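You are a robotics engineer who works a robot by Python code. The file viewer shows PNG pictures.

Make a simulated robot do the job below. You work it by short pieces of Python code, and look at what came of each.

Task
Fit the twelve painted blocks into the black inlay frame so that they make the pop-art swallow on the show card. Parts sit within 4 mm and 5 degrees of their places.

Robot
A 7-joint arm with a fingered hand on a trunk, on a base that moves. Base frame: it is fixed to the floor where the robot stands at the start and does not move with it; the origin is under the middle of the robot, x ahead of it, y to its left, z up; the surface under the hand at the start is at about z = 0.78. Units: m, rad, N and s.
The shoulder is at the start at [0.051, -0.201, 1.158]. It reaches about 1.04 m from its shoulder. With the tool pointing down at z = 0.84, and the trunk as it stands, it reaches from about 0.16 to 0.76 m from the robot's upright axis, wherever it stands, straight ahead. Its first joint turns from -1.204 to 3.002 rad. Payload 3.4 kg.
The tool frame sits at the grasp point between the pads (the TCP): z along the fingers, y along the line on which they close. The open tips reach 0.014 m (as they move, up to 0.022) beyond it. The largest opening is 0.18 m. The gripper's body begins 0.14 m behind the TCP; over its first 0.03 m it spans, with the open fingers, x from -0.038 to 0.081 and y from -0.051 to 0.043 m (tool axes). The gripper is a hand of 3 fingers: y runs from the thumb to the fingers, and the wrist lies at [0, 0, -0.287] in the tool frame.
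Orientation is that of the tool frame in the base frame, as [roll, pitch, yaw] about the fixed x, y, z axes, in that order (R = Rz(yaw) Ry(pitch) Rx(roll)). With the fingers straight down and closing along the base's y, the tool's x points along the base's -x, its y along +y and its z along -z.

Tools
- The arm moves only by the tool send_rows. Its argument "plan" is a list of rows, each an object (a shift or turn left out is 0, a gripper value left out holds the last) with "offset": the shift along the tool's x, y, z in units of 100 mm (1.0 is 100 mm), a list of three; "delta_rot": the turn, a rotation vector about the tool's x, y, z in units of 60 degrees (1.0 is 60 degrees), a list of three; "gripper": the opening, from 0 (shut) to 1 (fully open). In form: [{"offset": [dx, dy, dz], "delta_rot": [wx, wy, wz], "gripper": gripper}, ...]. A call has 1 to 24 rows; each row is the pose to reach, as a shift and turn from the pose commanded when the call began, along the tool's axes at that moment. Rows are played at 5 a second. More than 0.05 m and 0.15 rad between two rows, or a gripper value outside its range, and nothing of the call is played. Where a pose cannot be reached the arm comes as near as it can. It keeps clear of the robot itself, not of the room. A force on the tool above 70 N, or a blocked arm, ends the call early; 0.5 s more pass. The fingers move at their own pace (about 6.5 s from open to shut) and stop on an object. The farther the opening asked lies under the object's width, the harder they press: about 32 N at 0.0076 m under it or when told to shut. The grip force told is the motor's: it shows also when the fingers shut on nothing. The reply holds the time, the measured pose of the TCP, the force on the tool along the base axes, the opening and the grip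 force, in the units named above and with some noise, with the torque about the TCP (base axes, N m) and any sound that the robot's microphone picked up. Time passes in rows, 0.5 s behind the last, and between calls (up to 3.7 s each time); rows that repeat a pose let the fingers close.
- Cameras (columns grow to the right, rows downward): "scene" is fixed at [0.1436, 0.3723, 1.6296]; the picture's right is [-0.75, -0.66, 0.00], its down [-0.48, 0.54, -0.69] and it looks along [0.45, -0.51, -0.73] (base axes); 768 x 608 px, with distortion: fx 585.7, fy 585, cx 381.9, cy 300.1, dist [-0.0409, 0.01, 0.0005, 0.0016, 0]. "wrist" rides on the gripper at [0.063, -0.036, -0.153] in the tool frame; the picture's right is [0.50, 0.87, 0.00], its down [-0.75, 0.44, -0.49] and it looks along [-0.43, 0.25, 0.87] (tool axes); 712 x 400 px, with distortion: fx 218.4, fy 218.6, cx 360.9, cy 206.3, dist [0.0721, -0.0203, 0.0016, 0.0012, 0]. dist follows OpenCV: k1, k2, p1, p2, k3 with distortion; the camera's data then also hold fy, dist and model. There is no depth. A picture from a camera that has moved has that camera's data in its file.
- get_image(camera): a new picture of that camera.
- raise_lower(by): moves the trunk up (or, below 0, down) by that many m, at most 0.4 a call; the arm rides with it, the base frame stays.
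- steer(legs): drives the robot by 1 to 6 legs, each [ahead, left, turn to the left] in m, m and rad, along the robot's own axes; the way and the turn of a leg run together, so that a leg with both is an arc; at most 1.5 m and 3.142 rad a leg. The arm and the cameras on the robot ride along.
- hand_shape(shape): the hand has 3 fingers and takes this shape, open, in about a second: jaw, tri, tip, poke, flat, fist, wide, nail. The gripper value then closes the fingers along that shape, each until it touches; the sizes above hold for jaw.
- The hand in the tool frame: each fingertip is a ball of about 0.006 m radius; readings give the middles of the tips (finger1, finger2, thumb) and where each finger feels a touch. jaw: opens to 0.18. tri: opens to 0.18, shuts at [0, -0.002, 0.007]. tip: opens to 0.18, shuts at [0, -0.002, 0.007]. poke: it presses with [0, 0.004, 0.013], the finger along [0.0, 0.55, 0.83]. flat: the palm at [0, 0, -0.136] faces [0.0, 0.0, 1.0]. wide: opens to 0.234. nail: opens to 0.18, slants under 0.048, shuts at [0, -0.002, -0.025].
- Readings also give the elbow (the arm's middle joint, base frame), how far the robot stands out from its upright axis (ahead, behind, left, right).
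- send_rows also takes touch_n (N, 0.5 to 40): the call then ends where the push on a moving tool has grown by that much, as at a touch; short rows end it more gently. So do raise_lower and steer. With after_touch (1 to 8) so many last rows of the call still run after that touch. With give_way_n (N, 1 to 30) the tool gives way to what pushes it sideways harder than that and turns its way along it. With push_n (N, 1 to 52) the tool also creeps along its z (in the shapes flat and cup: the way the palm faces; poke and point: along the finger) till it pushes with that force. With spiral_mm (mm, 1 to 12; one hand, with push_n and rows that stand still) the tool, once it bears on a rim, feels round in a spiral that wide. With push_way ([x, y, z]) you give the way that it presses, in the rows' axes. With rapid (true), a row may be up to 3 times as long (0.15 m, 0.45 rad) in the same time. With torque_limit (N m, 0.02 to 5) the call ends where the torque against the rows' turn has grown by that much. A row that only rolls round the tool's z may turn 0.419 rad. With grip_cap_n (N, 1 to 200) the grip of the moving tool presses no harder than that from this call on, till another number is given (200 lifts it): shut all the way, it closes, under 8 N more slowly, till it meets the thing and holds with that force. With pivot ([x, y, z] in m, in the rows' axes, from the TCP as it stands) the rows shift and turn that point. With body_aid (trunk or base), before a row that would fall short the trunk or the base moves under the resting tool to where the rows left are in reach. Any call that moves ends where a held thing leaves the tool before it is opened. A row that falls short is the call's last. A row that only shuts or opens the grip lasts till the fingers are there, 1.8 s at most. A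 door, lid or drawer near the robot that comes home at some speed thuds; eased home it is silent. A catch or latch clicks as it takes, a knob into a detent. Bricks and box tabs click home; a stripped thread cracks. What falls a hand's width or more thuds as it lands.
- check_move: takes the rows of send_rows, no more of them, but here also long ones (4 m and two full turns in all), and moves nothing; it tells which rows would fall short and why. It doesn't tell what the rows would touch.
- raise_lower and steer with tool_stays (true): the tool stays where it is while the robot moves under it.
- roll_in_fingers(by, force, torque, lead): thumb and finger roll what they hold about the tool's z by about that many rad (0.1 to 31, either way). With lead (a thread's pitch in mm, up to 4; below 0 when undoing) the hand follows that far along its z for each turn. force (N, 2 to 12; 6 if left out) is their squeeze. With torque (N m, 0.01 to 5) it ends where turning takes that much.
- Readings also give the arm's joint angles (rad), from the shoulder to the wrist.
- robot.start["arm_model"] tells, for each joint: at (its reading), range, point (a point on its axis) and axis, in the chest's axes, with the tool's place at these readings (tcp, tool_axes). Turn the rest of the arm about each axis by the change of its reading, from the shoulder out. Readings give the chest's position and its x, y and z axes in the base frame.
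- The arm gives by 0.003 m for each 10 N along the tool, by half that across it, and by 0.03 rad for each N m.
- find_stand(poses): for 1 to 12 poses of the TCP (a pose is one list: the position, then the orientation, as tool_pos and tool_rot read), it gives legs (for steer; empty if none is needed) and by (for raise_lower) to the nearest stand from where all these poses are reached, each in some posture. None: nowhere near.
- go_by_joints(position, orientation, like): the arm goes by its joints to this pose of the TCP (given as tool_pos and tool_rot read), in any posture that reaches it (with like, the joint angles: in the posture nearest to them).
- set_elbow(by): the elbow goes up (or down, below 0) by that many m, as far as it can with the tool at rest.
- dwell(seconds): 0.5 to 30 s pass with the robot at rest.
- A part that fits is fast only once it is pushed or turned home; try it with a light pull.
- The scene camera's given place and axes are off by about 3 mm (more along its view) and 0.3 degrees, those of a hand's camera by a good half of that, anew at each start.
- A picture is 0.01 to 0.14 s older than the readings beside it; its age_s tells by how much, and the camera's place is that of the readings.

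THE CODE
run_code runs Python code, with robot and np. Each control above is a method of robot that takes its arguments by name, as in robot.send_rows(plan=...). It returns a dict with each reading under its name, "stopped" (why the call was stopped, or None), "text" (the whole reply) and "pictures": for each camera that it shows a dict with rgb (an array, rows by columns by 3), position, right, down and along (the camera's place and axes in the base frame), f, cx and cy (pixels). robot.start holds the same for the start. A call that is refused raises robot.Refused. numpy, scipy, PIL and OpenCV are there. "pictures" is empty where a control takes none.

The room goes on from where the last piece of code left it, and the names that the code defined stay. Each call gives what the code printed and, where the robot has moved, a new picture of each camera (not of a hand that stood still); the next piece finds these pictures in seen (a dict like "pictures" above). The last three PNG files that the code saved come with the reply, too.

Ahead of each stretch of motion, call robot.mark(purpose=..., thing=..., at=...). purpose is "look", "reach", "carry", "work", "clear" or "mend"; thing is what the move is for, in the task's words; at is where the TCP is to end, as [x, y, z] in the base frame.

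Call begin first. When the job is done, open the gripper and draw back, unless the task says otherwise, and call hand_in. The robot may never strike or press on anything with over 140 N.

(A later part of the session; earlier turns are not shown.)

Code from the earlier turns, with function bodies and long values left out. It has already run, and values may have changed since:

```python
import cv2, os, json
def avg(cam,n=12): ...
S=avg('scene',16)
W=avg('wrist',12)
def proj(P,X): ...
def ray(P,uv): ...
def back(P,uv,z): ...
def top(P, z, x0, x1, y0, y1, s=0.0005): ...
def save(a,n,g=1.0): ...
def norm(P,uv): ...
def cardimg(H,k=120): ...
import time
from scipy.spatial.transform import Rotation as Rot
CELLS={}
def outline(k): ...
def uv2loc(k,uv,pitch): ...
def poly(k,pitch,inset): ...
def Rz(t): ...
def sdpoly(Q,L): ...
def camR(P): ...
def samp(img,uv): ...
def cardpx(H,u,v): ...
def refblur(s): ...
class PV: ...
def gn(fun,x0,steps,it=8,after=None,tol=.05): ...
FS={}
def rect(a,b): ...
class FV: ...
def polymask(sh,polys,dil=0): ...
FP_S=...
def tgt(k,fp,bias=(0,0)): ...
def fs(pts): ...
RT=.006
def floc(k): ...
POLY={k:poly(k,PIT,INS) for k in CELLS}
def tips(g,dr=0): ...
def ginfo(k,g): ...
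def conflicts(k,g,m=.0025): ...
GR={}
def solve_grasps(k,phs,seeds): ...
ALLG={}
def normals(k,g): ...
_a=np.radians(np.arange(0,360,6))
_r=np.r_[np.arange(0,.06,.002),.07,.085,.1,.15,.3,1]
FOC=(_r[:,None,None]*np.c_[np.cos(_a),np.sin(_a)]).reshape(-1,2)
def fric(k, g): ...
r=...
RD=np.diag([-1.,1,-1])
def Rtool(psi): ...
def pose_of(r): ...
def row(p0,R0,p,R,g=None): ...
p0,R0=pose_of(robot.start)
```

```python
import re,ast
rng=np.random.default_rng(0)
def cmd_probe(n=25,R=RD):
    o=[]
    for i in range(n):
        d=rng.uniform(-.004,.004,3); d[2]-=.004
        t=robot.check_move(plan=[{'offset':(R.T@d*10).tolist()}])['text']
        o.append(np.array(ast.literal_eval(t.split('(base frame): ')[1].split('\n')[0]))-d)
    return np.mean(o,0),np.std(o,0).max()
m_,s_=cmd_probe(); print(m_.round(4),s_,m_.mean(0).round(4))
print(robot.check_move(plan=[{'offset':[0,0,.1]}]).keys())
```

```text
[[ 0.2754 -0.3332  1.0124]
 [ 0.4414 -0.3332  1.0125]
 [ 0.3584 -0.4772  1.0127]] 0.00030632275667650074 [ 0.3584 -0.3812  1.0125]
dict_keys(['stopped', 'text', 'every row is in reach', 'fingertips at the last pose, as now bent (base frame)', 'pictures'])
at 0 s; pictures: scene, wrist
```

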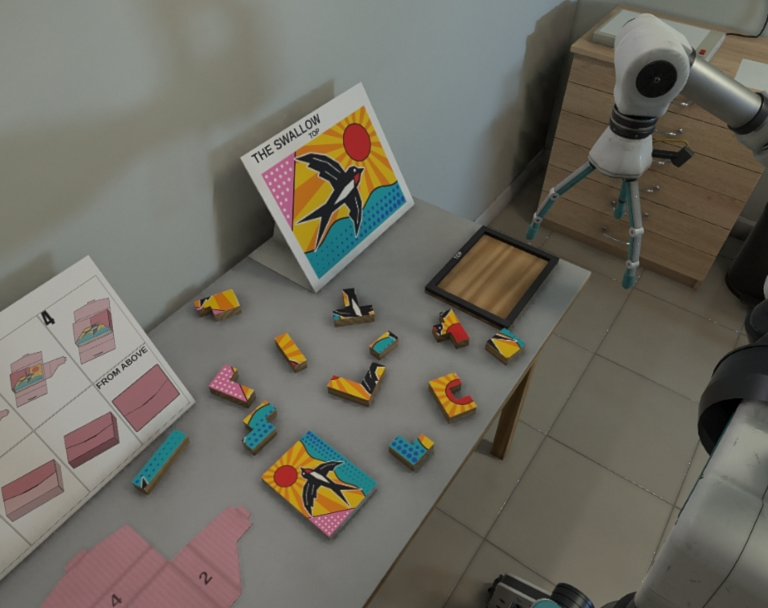

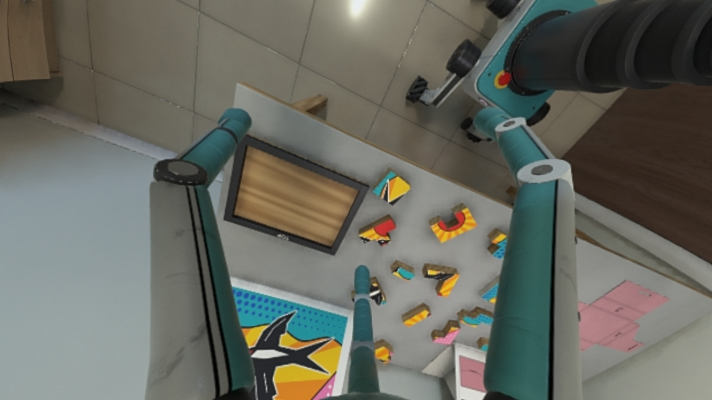

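```python
CMD={'p':np.array([.3584,-.3812,1.02]),'R':RD.copy(),'psi':0.,'g':1.}
LOG=[]; VIEWS=[]
def brief(r):
    print({k:r.get(k) for k in ('stopped','t','tool_pos','tool_rot','wrist_force','opening','grasp_force','fingertips','joint angles')})
    known=('t:','tool_pos','tool_rot','wrist_force','torque','opening','grasp_force','shape','fingertips:','joint angles','elbow','trunk travel','robot x','stands out','chest')
    for l in r['text'].split('\n'):
        if not l.startswith(known): print('  >',l)
def mkplan(poses): return [row(CMD['p'],CMD['R'],p,Rtool(psi) if np.isscalar(psi) else psi,g) for p,psi,g in poses]
def play(poses,check=True,**kw):
    plan=mkplan(poses)
    if check:
        t=robot.check_move(plan=plan)['text']
        if 'every row is in reach' not in t: raise RuntimeError(t)
    r=robot.send_rows(plan=plan,**kw); p,psi,g=poses[-1]
    CMD['p']=np.array(p,float)
    if np.isscalar(psi): CMD['R']=Rtool(psi); CMD['psi']=psi
    else: CMD['R']=psi
    for q in poses:
        if q[2] is not None: CMD['g']=q[2]
    LOG.append((dict(CMD),r)); brief(r); return r
def snap(name,n=8):
    v={'name':name,'W':avg('wrist',n),'S':avg('scene',3),'cmd':dict(CMD),'r':LOG[-1][1]}; VIEWS.append(v); return v
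VIEWS.append({'name':'start','W':W,'S':S,'cmd':dict(CMD),'r':robot.start})
def ease(n,a=.3):
    t=np.linspace(0,1,401); v=np.minimum(1,np.minimum(t,1-t)/a)+.03; s=np.cumsum(v); s=(s-s[0])/(s[-1]-s[0]); return np.interp(np.arange(1,n+1)/n,t,s)
def line(p1,psi1,g,n):
    return [(CMD['p']+s*(np.array(p1)-CMD['p']),CMD['psi']+s*(psi1-CMD['psi']),g) for s in ease(n)]
robot.mark(purpose='reach',thing='square block with the tail',at=[.424,-.284,.803])
r=play(line([.400,-.320,.925],np.radians(42),.56,10))
v=snap('way1'); print(v['W']['position'],v['W']['right'],v['W']['along'])
```

```text
{'stopped': None, 't': 2.6, 'tool_pos': [0.4014, -0.3208, 0.9223], 'tool_rot': [-3.14, 0.002, -2.407], 'wrist_force': [-0.1, -0.1, -0.1], 'opening': 0.1002, 'grasp_force': 0.1, 'fingertips': [[0.049, 0.0274, 0.0065], [-0.0483, 0.0279, 0.006], [-0.001, -0.0572, 0.0073]], 'joint angles': [0.988, 1.271, -0.623, 2.094, -1.606, 1.909, 1.562]}
  > joints allow a turn about the tool's z of: [1.396, -4.538]
[ 0.3784 -0.3895  1.0741] [-0.9514  0.3081 -0.0026] [ 0.1538  0.4677 -0.8704]
at 3 s; pictures: scene, wrist
```

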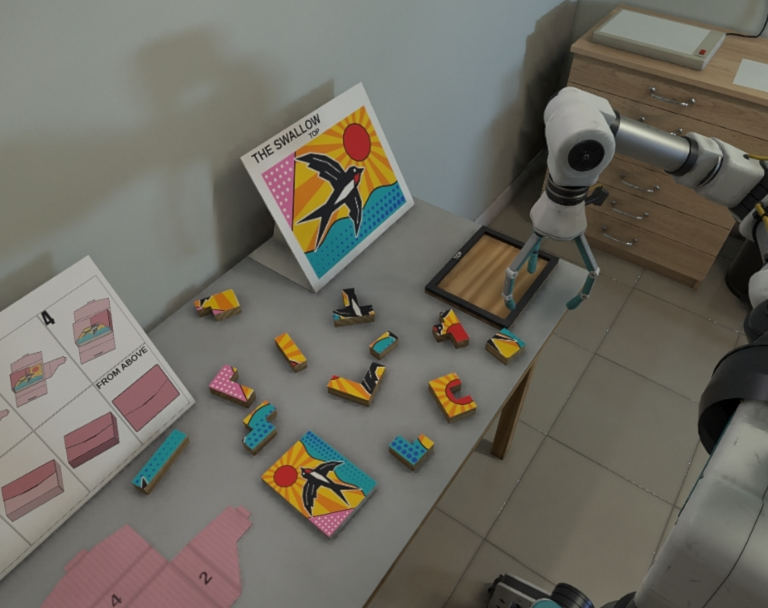

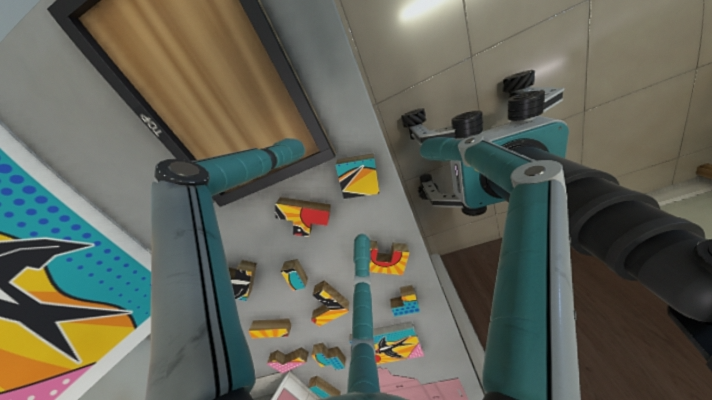

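```python
RM=RD.T@camR(W); TM=np.array([.063,-.0364,-.153])
PT=dict(W); PT.update(position=TM,right=RM[:,0],down=RM[:,1],along=RM[:,2])
FD=[np.array([np.cos(a),np.sin(a),0]) for a in np.radians([30,150,-90])]
def onplane(uv,i):
    n=np.cross(FD[i],[0,0,1]); d=ray(PT,np.array(uv,float)); X=TM-d*(TM@n)/(d@n); return np.array([X@FD[i],X[2]])
print([ (onplane(u,0)*1e3).round(1) for u in [(530,398),(535,185),(478,152),(427,149),(505,132),(487,120)]])
print([ (onplane(u,2)*1e3).round(1) for u in [(195,398),(185,185),(262,160),(296,148),(237,120)]])
v=VIEWS[-1]; a=cv2.resize(v['W']['rgb'][100:300,140:580],None,fx=3.5,fy=3.5,interpolation=cv2.INTER_CUBIC)*1.3
for d in FD:
    X=d*.0564+[0,0,.0066]; c=(proj(PT,X)-[140,100]+.5)*3.5-.5
    cv2.circle(a,tuple(np.int32(c)),int(218*.006/np.linalg.norm(X-TM)*3.5),(255,0,0),1)
save(a,'a.png')
def toolpose(P): 
    R=camR(P)@RM.T; return P['position']-R@TM,R
p,R=toolpose(v['W']); print(p,Rot.from_matrix(R@CMD['R'].T).as_rotvec())
a=cv2.resize(v['S']['rgb'][190:340,480:630],None,fx=7,fy=7,interpolation=cv2.INTER_CUBIC)*1.5
for d in FD:
    X=p+R@(d*.0564+[0,0,.0066]); c=(proj(S,X)-[480,190]+.5)*7-.5
    cv2.circle(a,tuple(np.int32(c)),int(585*.006/np.linalg.norm(X-S['position'])*7),(255,0,0),1)
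save(a,'b.png')
```

```text
[array([  37.5, -132.3]), array([ 75.5, -74.9]), array([ 75.4, -29.6]), array([57.1, 11.9]), array([ 93.3, -22.2]), array([97.6,  6.8])]
[array([  37.1, -132.4]), array([ 76. , -75.5]), array([ 65.9, -28.7]), array([57.1, 14.8]), array([97.3,  8.3])]
[ 0.40114431 -0.3205955   0.92100583] [-0.00203392 -0.00204752  0.00044643]
at 3 s; pictures: a.png, b.png
```

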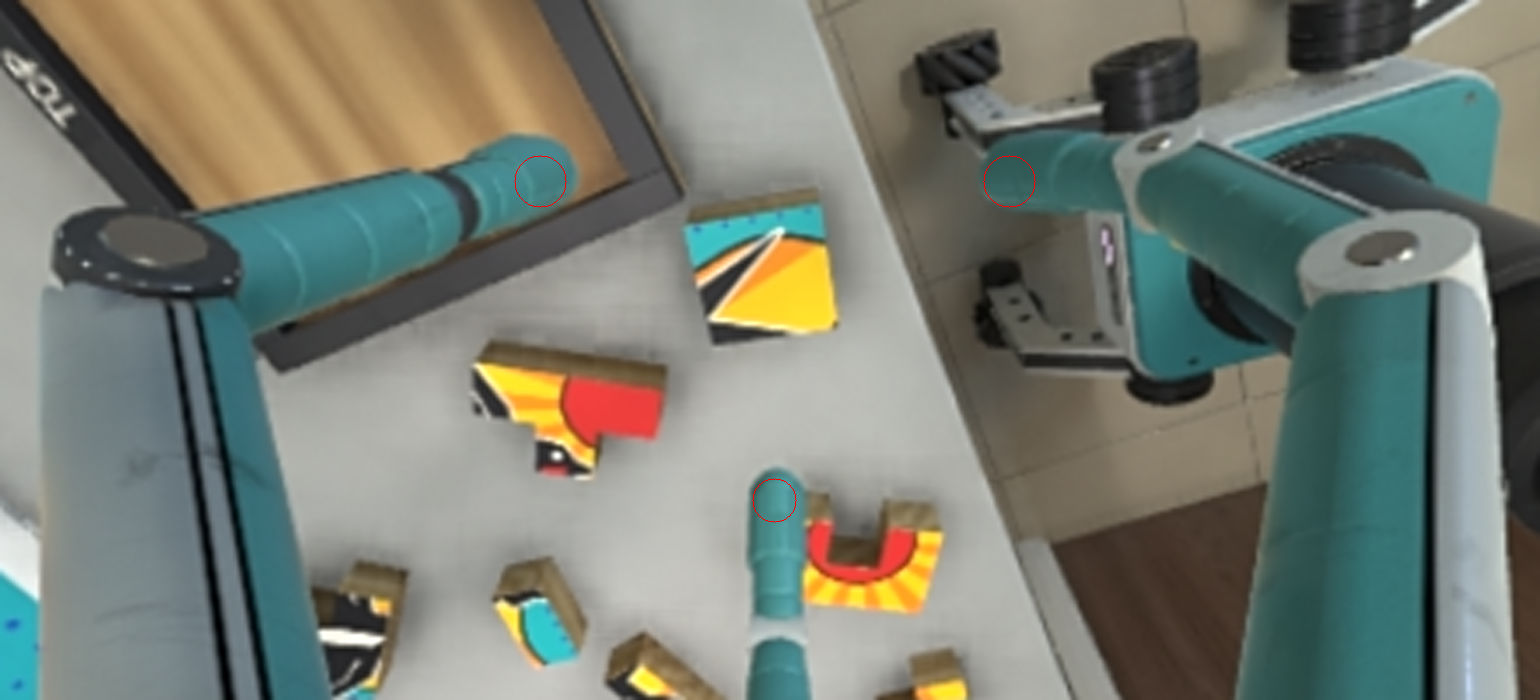

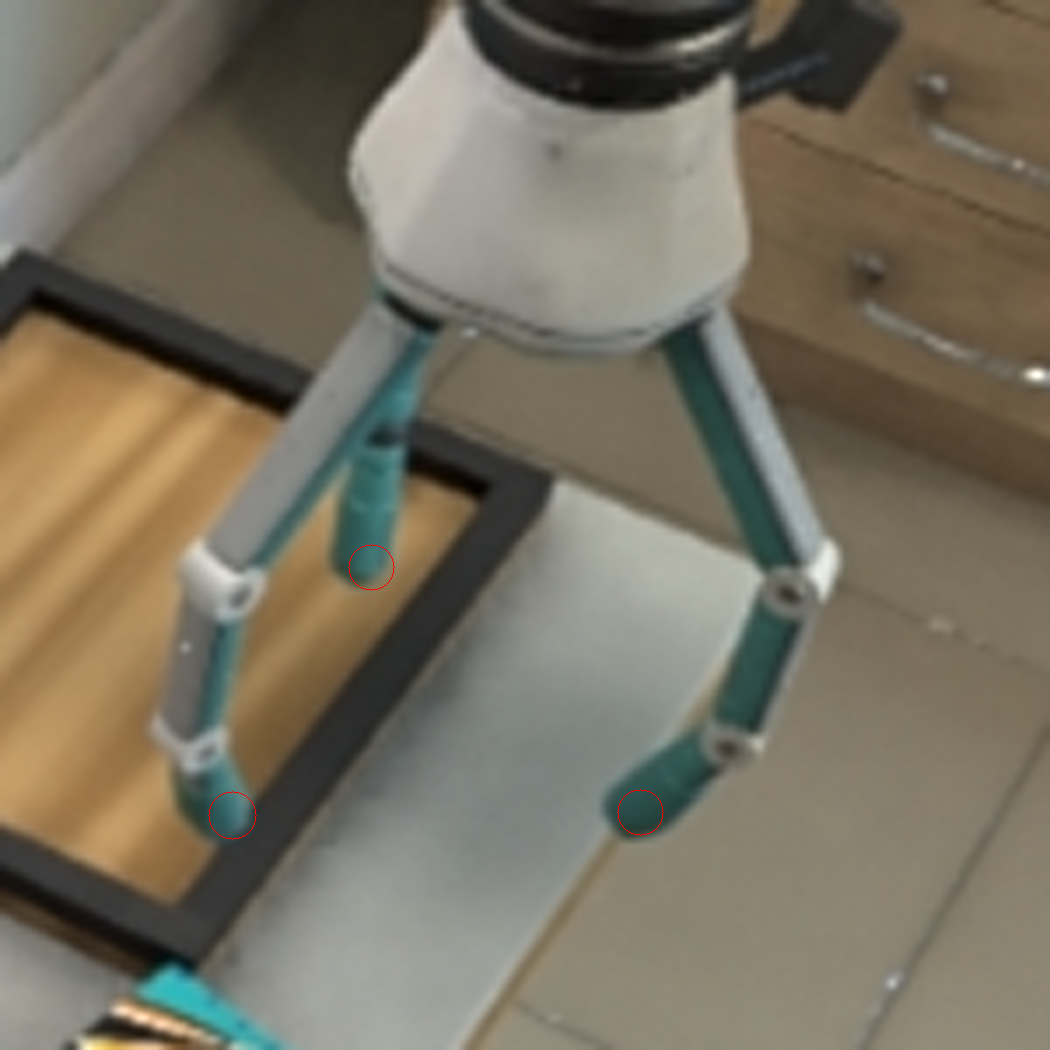

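```python
def capsmask(P,pts,rads,M):
    for (a,b,ra,rb) in zip(pts[:-1],pts[1:],rads[:-1],rads[1:]):
        for s0 in np.linspace(0,1,5)[:-1]:
            Q=[]
            for s in (s0,s0+.25):
                X=a+s*(b-a); Q.append(X+SPH*(ra+s*(rb-ra)))
            Q=np.vstack(Q); d=Q-P['position']; dep=d@P['along']; Q=Q[(dep>0)&(np.linalg.norm(d,axis=1)<2.25*dep)]
            if len(Q)>2: cv2.fillConvexPoly(M,cv2.convexHull(np.int32(proj(P,Q))),1)
SPH=rng.normal(size=(150,3)); SPH/=np.linalg.norm(SPH,axis=1)[:,None]
KN={'r':[0,.1],'a':[34.4,34.4]}
def fingerpts(r,z=.007):
    b=np.array([.037,-.132]); a=np.radians(np.interp(r,KN['r'],KN['a'])); k=b+.069*np.array([np.sin(a),np.cos(a)]); t=np.array([r,z])
    D=np.linalg.norm(t-k); u=(t-k)/D; x=min((D*D+.05**2-.0355**2)/(2*D),.05); j=k+u*x+np.array([u[1],-u[0]])*np.sqrt(max(.05**2-x*x,0))
    return [b,k,j,t+[.001,.001]]
def fmask(P,ft,pose=None,dil=2):
    M=np.zeros(P['rgb'].shape[:2],np.uint8); Q=PT if pose is None else P
    for d,t in zip(FD,ft):
        pts=[d*q[0]+[0,0,q[1]] for q in fingerpts(np.dot(t,d),t[2])]
        if pose is not None: pts=[pose[0]+pose[1]@x for x in pts]
        capsmask(Q,pts,[.009,.011,.010,.0095],M)
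    if pose is not None:
        f=lambda x:pose[0]+pose[1]@np.array(x)
        capsmask(P,[f([0,0,-.16]),f([0,0,-.32])],[.06,.07],M); capsmask(P,[f([0,0,-.17]),f([.07,-.04,-.165])],[.03,.03],M)
    return cv2.dilate(M,np.ones((2*dil+1,2*dil+1),np.uint8))>0
def setpose(P,p,R):
    Q=dict(P); Q.update(position=p,right=R[:,0],down=R[:,1],along=R[:,2]); return Q
ex=lambda w:Rot.from_rotvec(w).as_matrix()
lg=lambda R:Rot.from_matrix(R).as_rotvec()
# state
ST={'sc':np.zeros(6),'wm':np.zeros(6),'zt':np.array([.80]),'F':np.array([.543,-.4285,np.radians(5.79),-.002]),'Fd':np.array([.0783,.1043,.014,.010,.008]),'sh':np.array([.0004,.020])}
for k in FS: ST['p'+k]=FS[k][:3]+[-.003,-.001,0]
PRI={'sc':(np.zeros(6),np.r_[[.004]*3,[.005]*3]),'wm':(np.zeros(6),np.r_[[.002]*3,[.003]*3])}
def campose(v,cam,st=None):
    st=st or ST
    if cam=='S': return S['position']+st['sc'][:3],ex(st['sc'][3:])@SR
    if 'tp' not in v: v['tp']=toolpose(v['W'])
    p,R=v['tp']; d=st.get('v'+v['name'],np.zeros(6)); p=p+d[:3]; R=ex(d[3:])@R
    return p+R@(TM+st['wm'][:3]),R@ex(st['wm'][3:])@RM
SR=camR(S)
def cam(v,c): return setpose(v[c],*campose(v,c))
def objpose(o,st=None):
    st=st or ST; x=st[o]
    if o=='F': return np.r_[x[:2],st['zt'][0]+x[3]],Rz(x[2])
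    return np.r_[x[:2],st['zt'][0]+(DZF if o[0]=='q' else 0)],Rz(x[2])
DZF=.008
def fpar(): 
    t,R=objpose('F'); return np.r_[t[:2],ST['F'][2],t[2],ST['Fd']]
def piecemask(P,k,R,t,dil=2,h=.021):
    L=poly(k,.026,0); T=np.c_[L,0*L[:,0]]@R.T+t; d=T-P['position']
    if (np.linalg.norm(d,axis=1)>2.6*(d@P['along'])).any(): return np.zeros(P['rgb'].shape[:2],bool)
    a=proj(P,T); b=proj(P,T-h*R[:,2])
    return polymask(P['rgb'].shape,[np.round(a)]+[np.round([a[i-1],a[i],b[i],b[i-1]]) for i in range(len(L))],dil)
def vmask(v,c):
    ft=v['r']['fingertips']
    return fmask(v['W'],ft) if c=='W' else fmask(cam(v,'S'),ft,toolpose(v['W']))
MEAS={}
def measure(v,c,o,mask,coarse=True,toponly=False,store=True):
    P=cam(v,c); sig=.6 if c=='W' else .7; t,R=objpose(o); x=np.r_[t[:2],ST[o][2]]; z=t[2]; k=o[1:2]
    d=t-P['position']
    if o!='F' and np.linalg.norm(d)>2.0*(d@P['along']): return None
    for sg in ([2.,1.,sig] if coarse else [sig,sig]):
        if o=='F':
            f0=fpar(); pv=FV(P,np.r_[x,f0[3:]],mask,sig=sg,marg=max(3,3*sg)); f=lambda x:pv.res(np.r_[x,f0[3:]])
            if len(pv.r)<500: return None
        else:
            pv=PV(P,k,Rz(x[2]),np.r_[x[:2],z],.026,ST['sh'][1],mask,sig=sg,marg=max(3.5,2.5*sg)); f=lambda x:pv.res(Rz(x[2]),np.r_[x[:2],z],.026,*ST['sh'])
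            if len(pv.r)<.45*pv.n0 or len(pv.r)<300: return None
        x,cov,e=gn(f,x,[1e-4,1e-4,1e-3],after=pv.rew)
    t=np.r_[x[:2],z]; R=Rz(x[2]); pc0,Rc0=pv.pc.copy(),pv.Rc.copy(); sh0=ST['Fd' if o=='F' else 'sh'].copy()
    def g(y):  # object moved by y[:3], turned by y[3:6] about t
        E=ex(y[3:6]).T; pv.pc=t+E@(pc0-t-y[:3]); pv.Rc=E@Rc0
        return pv.res(np.r_[x,z,sh0+y[6:]]) if o=='F' else pv.res(R,t,.026,*(sh0+y[6:]))
    n=6+len(sh0); stp=np.r_[[5e-5]*3,[1e-3]*3,[5e-5]*len(sh0)]
    J=np.stack([(g(np.eye(n)[j]*stp[j])-g(-np.eye(n)[j]*stp[j]))/2 for j in range(n)],1); r=g(np.zeros(n))
    Ci=np.linalg.inv(J.T@J+1e-4*np.eye(n)); dl=-(Ci@(J.T@r))*stp; C=Ci*np.outer(stp,stp)*e*e*9
    D=np.linalg.norm(t-pc0); u=(t-pc0)/D; px=D/P['f']; Fl=np.zeros((n,n))
    Fl[:3,:3]=np.eye(3)*(.08*px)**2+np.outer(u,u)*(D*(.0005 if o=='F' else .004))**2
    Fl[3:6,3:6]=np.diag(np.array([.002,.002,.0005] if o=='F' else [.012,.012,.002])**2); Fl[6:,6:]=np.eye(n-6)*(.12*px)**2; Fl[-1,-1]=(.8*px)**2
    m=dict(v=v,c=c,o=o,t=t,R=R,pc=pc0,Rc=Rc0,sh=sh0,dl=dl,Wt=np.linalg.cholesky(np.linalg.inv(C+Fl)).T,x=x,e=e,img=pv.show(130),n=len(pv.r),cov=cov)
    if store: MEAS[(v['name'],c,o)]=m
    return m
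def mres(m,st):
    pc,Rc=campose(m['v'],m['c'],st); t,R=objpose(m['o'],st); E=m['Rc']@Rc.T
    y=np.r_[m['pc']+E@(t-pc)-m['t'],lg(E@R@m['R'].T),st['Fd' if m['o']=='F' else 'sh']-m['sh']]
    return m['Wt']@(y-m['dl'])
VS=np.r_[[.0003]*3,[.0005]*3]
def bundle(it=3,show=True):
    for m in MEAS.values():
        if m['c']=='W':
            n='v'+m['v']['name']; ST.setdefault(n,np.zeros(6)); PRI[n]=(np.zeros(6),m['v'].get('vs',VS))
    keys=list(ST); off=np.cumsum([0]+[len(ST[k]) for k in keys]); ix={k:np.arange(off[i],off[i+1]) for i,k in enumerate(keys)}; N=off[-1]
    for i in range(it):
        A=np.eye(N)*100; b=np.zeros(N); chi={}
        for k,(mu,s) in PRI.items(): A[ix[k],ix[k]]+=1/s**2; b[ix[k]]+=(ST[k]-mu)/s**2
        for key,m in MEAS.items():
            ks=(['sc'] if m['c']=='S' else ['wm','v'+m['v']['name']])+['zt',m['o'],'Fd' if m['o']=='F' else 'sh']; r=mres(m,ST); J=[]
            for k in ks:
                for j in range(len(ST[k])):
                    st=dict(ST); st[k]=ST[k].copy(); st[k][j]+=1e-6; J.append((mres(m,st)-r)/1e-6)
            J=np.array(J).T; I=np.concatenate([ix[k] for k in ks]); w=1/np.sqrt(1+r@r/30) if i else 1
            A[np.ix_(I,I)]+=w*J.T@J; b[I]+=w*J.T@r; chi[key]=r@r
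        d=-np.linalg.solve(A,b)
        for k in keys: ST[k]=ST[k]+d[ix[k]]
    sd=np.sqrt(np.diag(np.linalg.inv(A)))
    if show:
        for k in keys:
            if k in('sc','wm','zt','F','Fd','sh') or (show=='all') or k in keys[-3:]: print(k,(ST[k]*1e3).round(2),'+-',(sd[ix[k]]*1e3).round(2))
        print('chi median',np.median(list(chi.values())).round(1),[(k,round(c)) for k,c in chi.items() if c>40])
ONT=list('LPVtUTiODISl')
def measure_all(v,c,objs=None,extra=None,maxd=.5):
    P=cam(v,c); mk=vmask(v,c); ims=[]
    if extra is not None: mk=mk|extra
    v.setdefault('ont',list(ONT)); pm={'p'+k:piecemask(P,k,*objpose('p'+k)[::-1],dil=1) for k in v['ont']}
    for o in objs or ['F']+list(pm):
        if c=='W' and np.linalg.norm(objpose(o)[0]-P['position'])>maxd: continue
        m=measure(v,c,o,mk|np.any([pm[j] for j in pm if j!=o]+[mk],0))
        if m: ims.append(m['img']); print(o,((m['x']-ST[o][:3])*[1e3,1e3,57.3]).round(2),round(m['e'],1),end='; ')
    print(); return np.hstack(ims)
t0=time.time()
measure_all(VIEWS[0],'S'); measure_all(VIEWS[0],'W',maxd=.65); a=measure_all(VIEWS[1],'W'); bundle(show='all'); save(a,'a.png',1.2); print(time.time()-t0)
```

```text
F [2.95 1.31 0.03] 3.6; pL [ 2.94  1.04 -0.03] 4.9; pP [ 3.08  1.03 -0.01] 5.7; pV [3.01 1.05 0.07] 5.6; pt [ 2.89  1.07 -0.17] 5.9; pU [3.04 1.04 0.  ] 5.0; pT [ 3.12  0.93 -0.02] 5.3; pi [3.09 0.98 0.04] 5.3; pO [ 3.11  1.02 -0.06] 6.0; pD [ 3.11  0.86 -0.21] 5.0; pI [ 2.96  0.94 -0.01] 5.0; pS [ 2.93  0.99 -0.01] 5.7; pl [2.96 1.   0.12] 4.8; 
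F [-2.89  0.23 -0.05] 4.2; pV [-2.14 -1.22 -0.47] 6.3; pt [-2.1  -0.01 -0.  ] 5.8; pU [-1.3  -0.01 -0.15] 6.3; pO [-1.15  0.85  0.34] 5.8; pD [-2.16 -0.68 -0.74] 6.0; 
F [-3.65 -0.35 -0.32] 4.1; pV [-2.4  -2.04 -0.84] 6.7; pt [-2.7   0.36  0.05] 5.7; pU [-1.24 -0.69 -0.13] 6.4; pO [-1.63  1.27  0.03] 5.1; pD [-2.84 -1.06 -0.93] 5.6; pl [-1.08 -2.17 -1.09] 6.3; 
sc [-1.37  1.98 -1.77 -1.34  1.33 -3.21] +- [1.95 1.55 2.15 1.3  1.37 2.37]
wm [ 0.57 -1.68 -0.44 -2.29 -0.13 -0.93] +- [0.76 0.69 1.81 0.92 1.14 2.36]
zt [798.4] +- [1.87]
F [ 541.64 -429.5   100.24   -3.75] +- [0.8  0.87 2.42 0.42]
Fd [ 78.25 104.92  14.18   9.58   8.81] +- [0.21 0.24 0.16 0.17 1.08]
sh [ 0.31 20.9 ] +- [0.05 0.34]
pL [723.43 107.91 308.76] +- [1.27 1.28 3.42]
pP [ 893.84   -0.96 1204.73] +- [1.25 1.61 4.92]
pV [ 558.8   -42.98 1904.91] +- [0.91 0.94 2.89]
pt [  518.04  -250.02 -2054.75] +- [0.68 0.82 3.05]
pU [ 426.06 -126.65 2704.75] +- [0.76 0.75 3.04]
pT [  691.36  -164.14 -2228.81] +- [0.84 1.17 3.46]
pi [ 703.3   -13.31 1312.98] +- [1.04 1.21 3.99]
pO [ 418.51 -283.59 1432.88] +- [0.65 0.7  3.11]
pD [ 586.96 -138.48  -29.67] +- [0.8  0.95 3.93]
pI [  695.05   270.56 -2860.09] +- [1.58 1.29 4.98]
pS [625.58 126.58  52.11] +- [1.25 1.11 4.05]
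pl [  411.85    -5.5  -1581.63] +- [0.94 0.8  3.74]
vstart [-0.04  0.   -0.11 -0.33  0.2  -0.72] +- [0.29 0.29 0.26 0.47 0.48 0.43]
vway1 [ 0.04 -0.01  0.12  0.44  0.12  0.75] +- [0.29 0.29 0.26 0.47 0.48 0.43]
chi median 3.9 [(('way1', 'W', 'F'), 82)]
7.871119976043701
at 3 s; pictures: a.png
```

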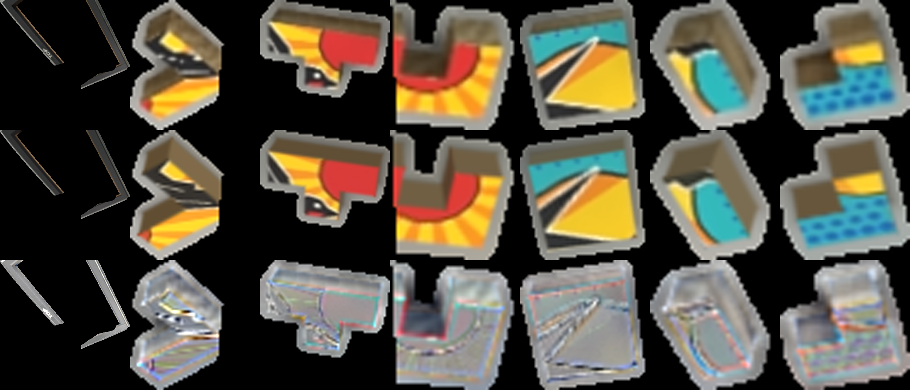

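```python
def gpose(k,g,near):
    x=ST['p'+k]; c=x[:2]+Rz(x[2])[:2,:2]@g[:2]; psi=x[2]+g[2]+np.pi/2
    psi+=np.round((np.radians(near)-psi)/(2*np.pi/3))*2*np.pi/3; return c,psi
def gval(r): return 2*(r-.0062)/.18
def sag(v=None):
    v=v or VIEWS[-1]; p,R=toolpose(v['W']); return p-v['cmd']['p'],lg(R@v['cmd']['R'].T)
G={'O':np.array([0,.0035,np.radians(30),.0365])}
c,psi=gpose('O',G['O'],82); print(c,np.degrees(psi))
r=play(line(np.r_[c,.835]-sag()[0],psi,gval(.048),9))
v=snap('O_hover'); print(sag())
a=measure_all(v,'W'); bundle(); save(a,'a.png',1.2)
save(cv2.resize(v['W']['rgb'][80:320,200:520],None,fx=4,fy=4,interpolation=cv2.INTER_CUBIC),'b.png',1.3)
```

```text
[ 0.41503834 -0.28311302] 82.09785082592362
{'stopped': None, 't': 6.0, 'tool_pos': [0.4135, -0.2824, 0.8386], 'tool_rot': [-3.142, -0.005, -1.709], 'wrist_force': [-0.5, -0.5, 0.0], 'opening': 0.0823, 'grasp_force': 0.0, 'fingertips': [[0.0407, 0.0237, 0.0066], [-0.0416, 0.0241, 0.0076], [0.0, -0.0484, 0.0079]], 'joint angles': [0.901, 1.168, -0.738, 2.098, -1.773, 1.799, 0.923]}
  > joints allow a turn about the tool's z of: [2.094, -3.84]
(array([ 0.00050645, -0.00057563, -0.00227825]), array([-0.00514543, -0.00143962,  0.00040356]))
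F [ 1.04 -0.87  0.04] 3.6; pU [ 1.32 -2.18  0.05] 6.2; pT [-0.06 -1.3   0.24] 6.6; pi [-1.   -3.24  0.04] 6.7; pO [  0.57  11.19 -21.03] 6.7; pl [ 1.48 -3.27  0.68] 6.5; 
sc [-3.32  0.79 -2.    0.25 -0.68 -2.24] +- [1.82 1.39 2.09 1.19 1.17 2.33]
wm [ 0.71 -0.61 -0.45 -1.26 -1.73 -0.87] +- [0.5  0.44 1.81 0.66 0.87 2.33]
zt [798.17] +- [1.84]
F [ 542.09 -429.05  100.75   -4.06] +- [0.57 0.64 2.37 0.41]
Fd [ 78.5  104.65  14.14   9.75   8.71] +- [0.2  0.23 0.13 0.15 1.17]
sh [ 0.31 20.97] +- [0.05 0.32]
vstart [-0.25  0.05 -0.36 -0.39  0.53 -0.76] +- [0.28 0.28 0.25 0.46 0.48 0.41]
vway1 [ 0.48  0.09 -0.34 -0.19  0.23  0.46] +- [0.21 0.21 0.22 0.45 0.47 0.4 ]
vO_hover [-0.21 -0.15  0.71  0.93  0.29  0.33] +- [0.27 0.28 0.24 0.47 0.46 0.41]
chi median 6.3 [(('start', 'S', 'F'), 42), (('start', 'S', 'pO'), 40), (('start', 'W', 'pO'), 54), (('way1', 'W', 'F'), 127), (('way1', 'W', 'pO'), 64), (('O_hover', 'W', 'F'), 98), (('O_hover', 'W', 'pU'), 70), (('O_hover', 'W', 'pO'), 6786)]
at 6 s; pictures: scene, wrist, a.png, b.png
```

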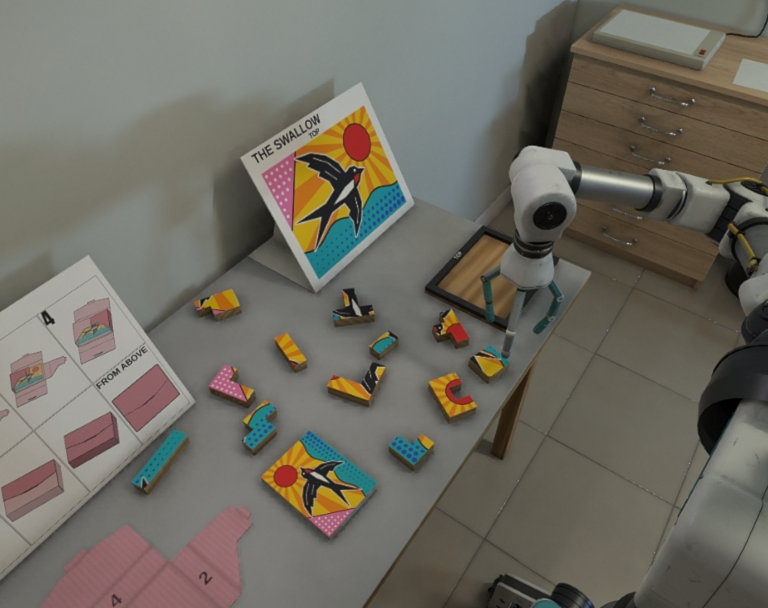

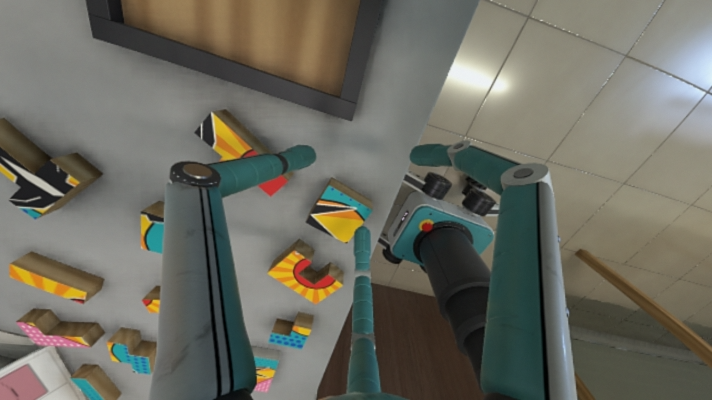

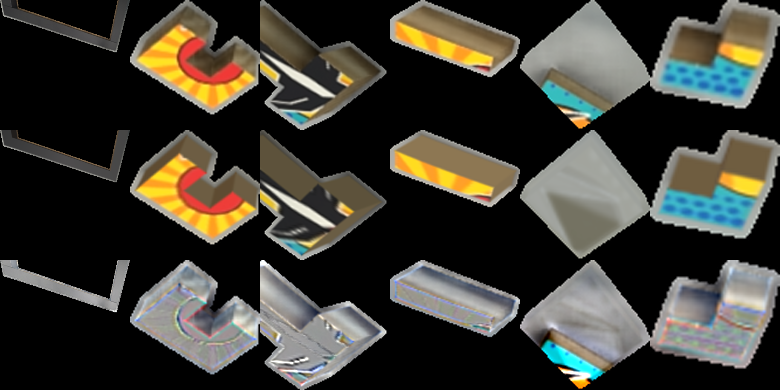

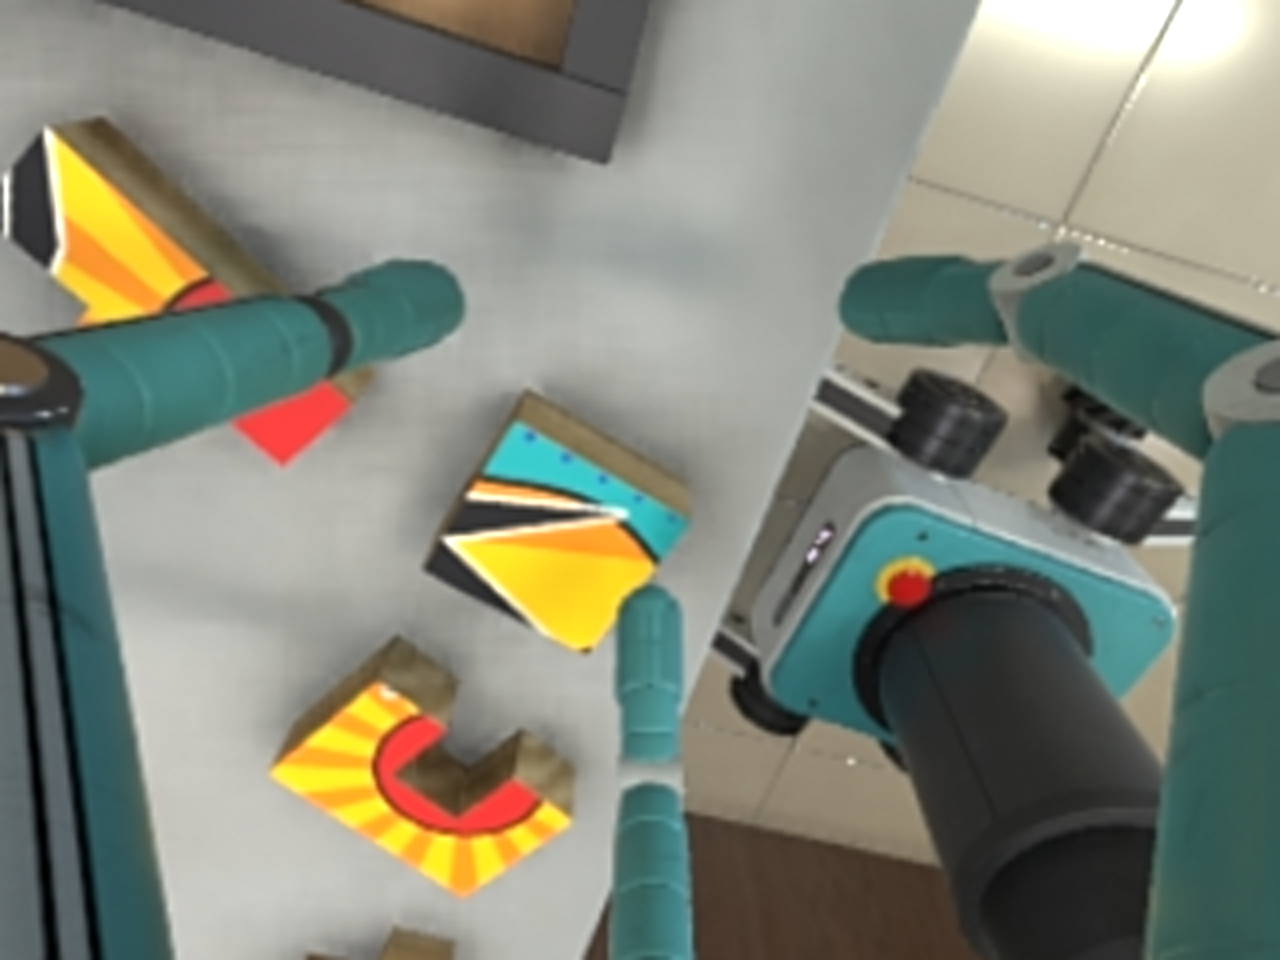

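```python
del MEAS[('O_hover','W','pO')]
def retire(k):
    n='p'+k+'_%d'%len(VIEWS); ST[n]=ST['p'+k].copy()
    for key in list(MEAS):
        if key[2]=='p'+k: m=MEAS.pop(key); m['o']=n; MEAS[(key[0],key[1],n)]=m
def search(v,c,o,rad=.07,dth=40,step=.002,mask=None):
    P=cam(v,c); k=o[1]; t,R=objpose(o)
    uv=np.array([(a+i,b+j) for a,b in CELLS[k] for i in (.15,.38,.62,.85) for j in (.15,.38,.62,.85)]); L=uv2loc(k,uv,.026)
    col=refblur(8)[np.int32(uv[:,1]*120),np.int32(uv[:,0]*120)]; im=cv2.GaussianBlur(P['rgb'],(0,0),1.); best=(1e9,)
    ax=np.arange(-rad,rad+1e-9,step); D=np.stack(np.meshgrid(ax,ax),-1).reshape(-1,1,2)
    for th in ST[o][2]+np.radians(np.arange(-dth,dth+.1,4)):
        X=t[:2]+D+L@Rz(th)[:2,:2].T; q=proj(P,np.concatenate([X,np.full(X.shape[:2]+(1,),t[2])],-1)).astype(np.float32)
        ob=cv2.remap(im,q[...,0],q[...,1],cv2.INTER_LINEAR); e=np.minimum(np.abs(ob-.9*col).sum(-1),120).mean(1); i=e.argmin()
        if e[i]<best[0]: best=(e[i],np.r_[t[:2]+D[i,0],th])
    return best
retire('O'); e,x=search(v,'S','pO'); print(e,x); ST['pO']=x
m1=measure(v,'S','pO',vmask(v,'S')); m2=measure(v,'W','pO',vmask(v,'W')); print(m1 and m1['x'],m2['x'])
bundle(); print(ST['pO'])
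def scenediff(v,ref=None):
    a=v['S']['rgb']; b=(ref or VIEWS[0])['S']['rgb']; return cv2.resize(np.abs(a-b)[200:560,110:600]*3,None,fx=2,fy=2)
save(scenediff(v),'a.png'); save(m2['img'],'b.png')
```

```text
36.156807 [ 0.41869393 -0.22838489  1.43044421]
[ 0.41791449 -0.22879701  1.37490294] [ 0.41824908 -0.22996408  1.38196702]
sc [-0.36  2.28 -1.99 -1.3   1.83 -2.31] +- [1.79 1.31 2.05 1.14 1.05 2.33]
wm [-0.43 -1.53 -0.48 -1.86 -0.45 -1.24] +- [0.49 0.42 1.81 0.64 0.8  2.33]
zt [797.84] +- [1.83]
F [ 543.03 -429.17  101.13   -3.86] +- [0.56 0.64 2.36 0.38]
Fd [ 78.5  105.09  14.12   9.79   8.75] +- [0.18 0.21 0.11 0.13 1.09]
sh [ 0.32 20.94] +- [0.04 0.29]
vway1 [ 0.35 -0.35 -0.26  0.12  0.09  0.78] +- [0.2  0.21 0.22 0.44 0.47 0.39]
vO_hover [-0.23  0.13  0.52  0.35  0.15 -0.21] +- [0.27 0.27 0.23 0.46 0.46 0.4 ]
pO_3 [ 419.63 -283.13 1433.31] +- [0.38 0.43 3.09]
chi median 4.3 [(('way1', 'W', 'F'), 91)]
[ 0.4190622  -0.22894484  1.38177358]
at 6 s; pictures: a.png, b.png
```

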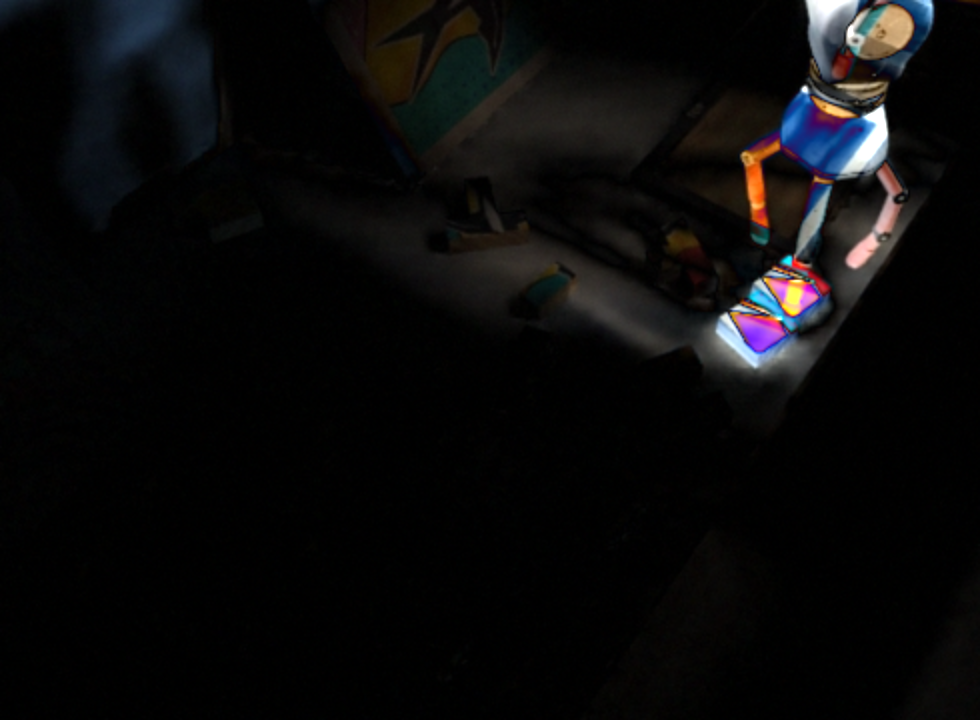

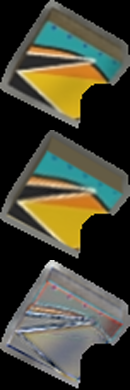

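```python
def tipzoom(v,r,z=.0072,rads=(.006,.008)):
    p,R=toolpose(v['W']); rows=[]
    for c in 'SW':
        P=cam(v,c); ims=[]
        for d in FD:
            X=p+R@(d*r+[0,0,z]); u=X-P['position']; u/=np.linalg.norm(u); e1=np.cross(u,[0,0,1.]); e1/=np.linalg.norm(e1); e2=np.cross(u,e1)
            a,b=np.meshgrid(np.arange(-200,200)*1e-4,np.arange(-200,200)*1e-4); q=proj(P,X+a[...,None]*e1+b[...,None]*e2).astype(np.float32)
            im=cv2.remap(P['rgb'],q[...,0],q[...,1],cv2.INTER_CUBIC)*1.6
            for rr in rads: cv2.circle(im,(200,200),int(rr*1e4),(255,0,0),1)
            ims.append(im)
        rows.append(np.hstack(ims))
    return np.vstack(rows)
save(tipzoom(VIEWS[2],.0478),'a.png'); save(tipzoom(VIEWS[1],.0564),'b.png'); save(tipzoom(VIEWS[0],.096),'c.png')
```

```text
at 6 s; pictures: a.png, b.png, c.png
```

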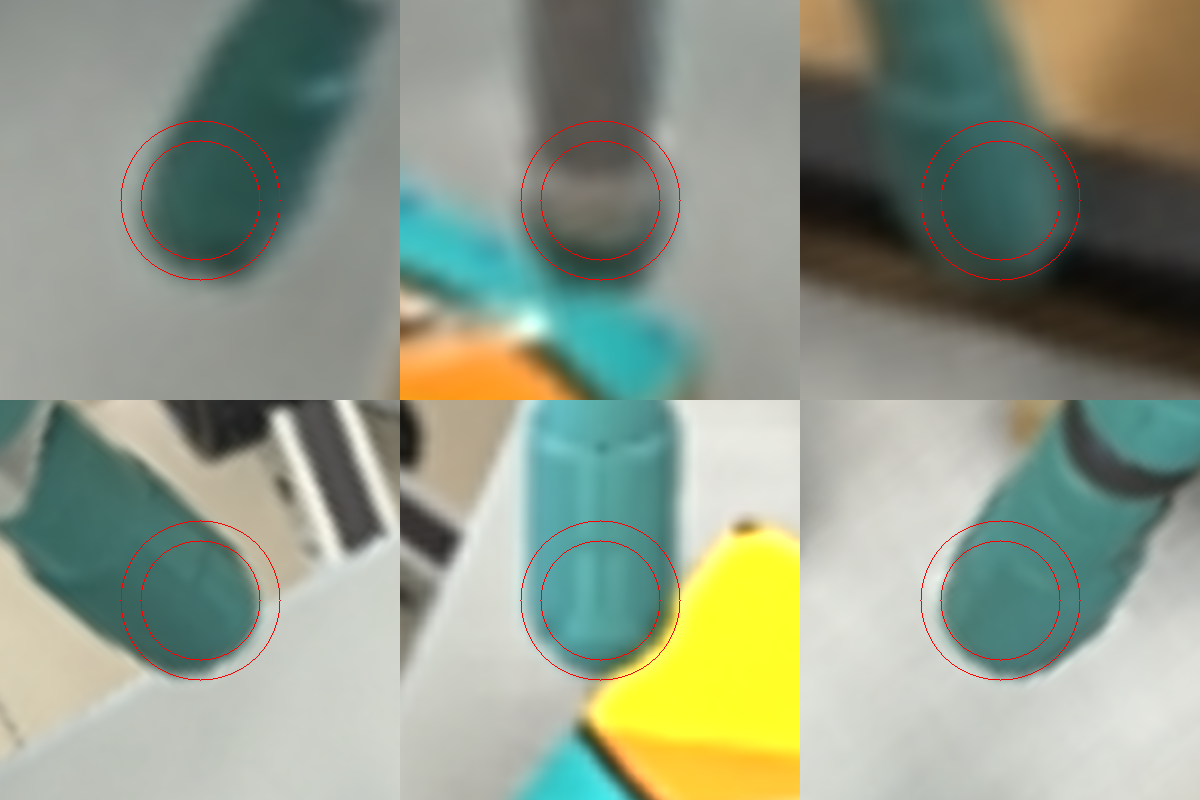

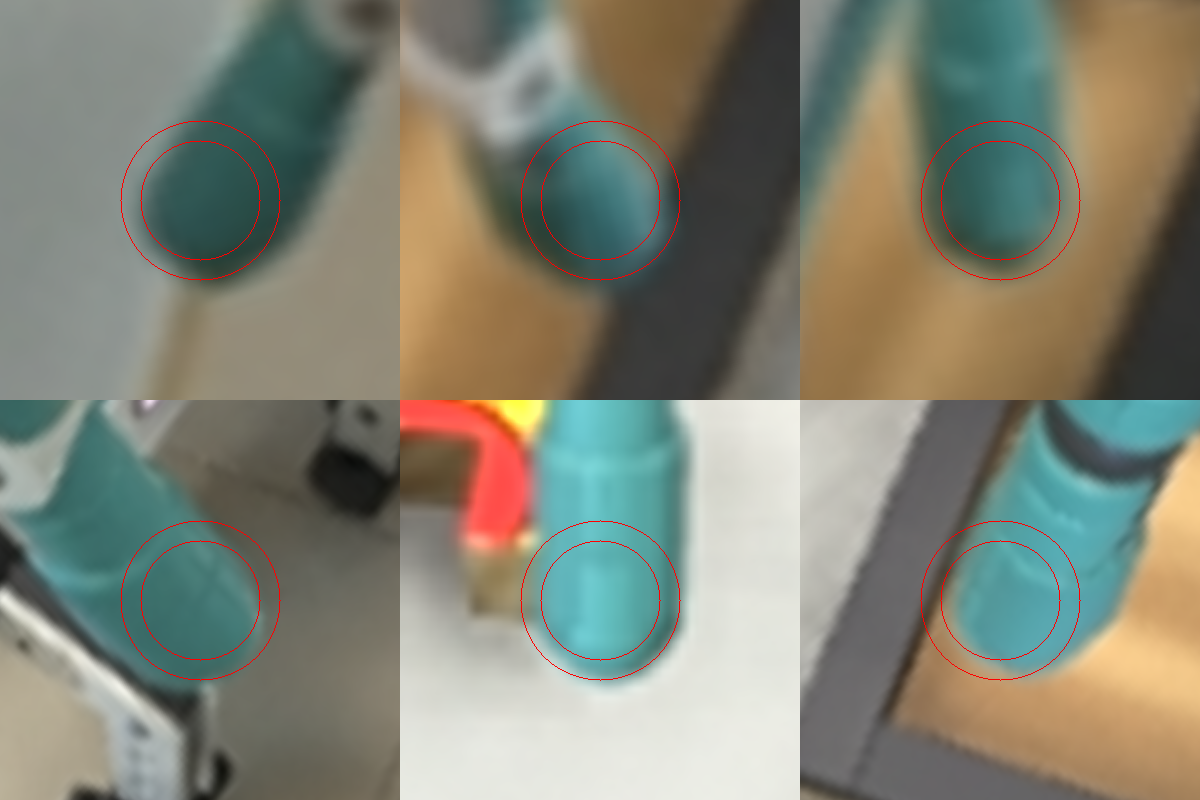

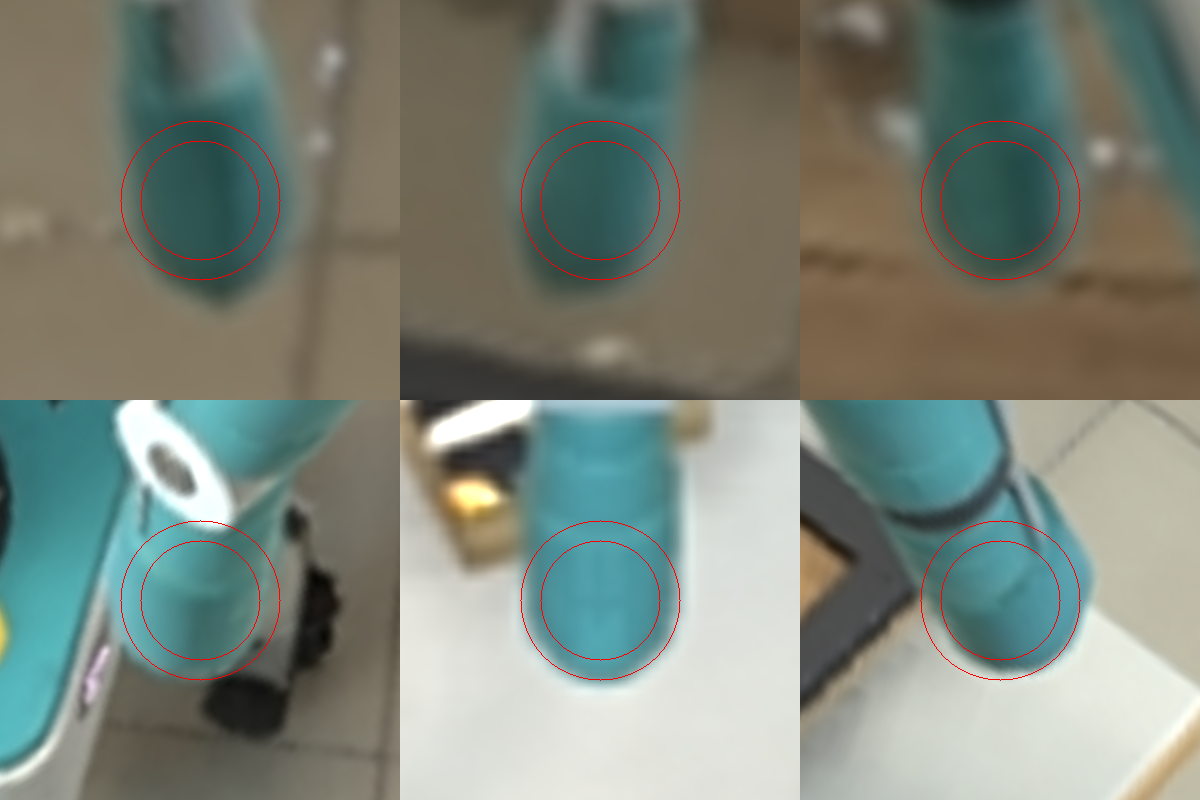

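```python
c,psi=gpose('O',G['O'],82)
robot.mark(purpose='reach',thing='square block with the tail',at=[*c,.802])
r=play(line(np.r_[c,.826]-sag()[0],psi,gval(.0455),5))
v=snap('O_hover2'); print(sag())
a=measure_all(v,'W'); bundle(); save(a,'a.png',1.2)
save(cv2.resize(v['W']['rgb'][110:290,250:470],None,fx=5,fy=5,interpolation=cv2.INTER_CUBIC),'b.png',1.3)
print(gpose('O',G['O'],82),toolpose(v['W'])[0])
```

```text
{'stopped': None, 't': 7.4, 'tool_pos': [0.4158, -0.2271, 0.8273], 'tool_rot': [3.141, -0.002, -1.76], 'wrist_force': [0.6, 0.6, 0.2], 'opening': 0.0788, 'grasp_force': 0.0, 'fingertips': [[0.0389, 0.0236, 0.0066], [-0.0393, 0.0228, 0.0071], [-0.0001, -0.0463, 0.0073]], 'joint angles': [0.997, 1.035, -0.867, 2.112, -1.812, 1.822, 1.115]}
  > joints allow a turn about the tool's z of: [1.92, -4.014]
(array([-0.0009537 ,  0.00166261, -0.00268083]), array([-0.00367264,  0.002025  ,  0.0001692 ]))
F [-1.47  0.59  0.1 ] 2.4; pt [-1.64  1.22 -0.1 ] 6.2; pU [-1.33  0.71 -0.25] 6.5; pT [-1.57  0.81 -0.05] 6.6; pi [-2.23 -0.2   0.02] 6.7; pO [-1.41  1.08 -0.18] 6.5; pl [-1.08  0.31  0.27] 6.2; 
sc [-2.62  2.35 -2.   -1.76  1.72 -0.13] +- [1.67 1.19 2.03 1.07 0.99 2.23]
wm [ 0.1  -1.74 -0.62 -2.03 -0.94 -3.81] +- [0.46 0.37 1.8  0.55 0.69 2.22]
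zt [797.85] +- [1.82]
F [ 542.66 -428.89  103.94   -3.62] +- [0.53 0.62 2.25 0.35]
Fd [ 78.53 104.99  14.05   9.89   8.75] +- [0.17 0.19 0.1  0.12 0.81]
sh [ 0.31 21.07] +- [0.04 0.24]
vO_hover [-0.77  0.56  0.5   0.15  0.3  -0.32] +- [0.22 0.22 0.2  0.44 0.43 0.35]
pO_3 [ 419.   -283.1  1435.82] +- [0.34 0.41 3.01]
vO_hover2 [ 0.7  -0.59  0.21  0.39 -0.08  0.18] +- [0.21 0.21 0.2  0.45 0.43 0.36]
chi median 3.7 [(('way1', 'W', 'F'), 96), (('O_hover2', 'W', 'F'), 40)]
(array([ 0.41484765, -0.22820462]), np.float64(1.3834692576777408)) [ 0.41416438 -0.22604897  0.82559742]
at 7 s; pictures: scene, wrist, a.png, b.png
```

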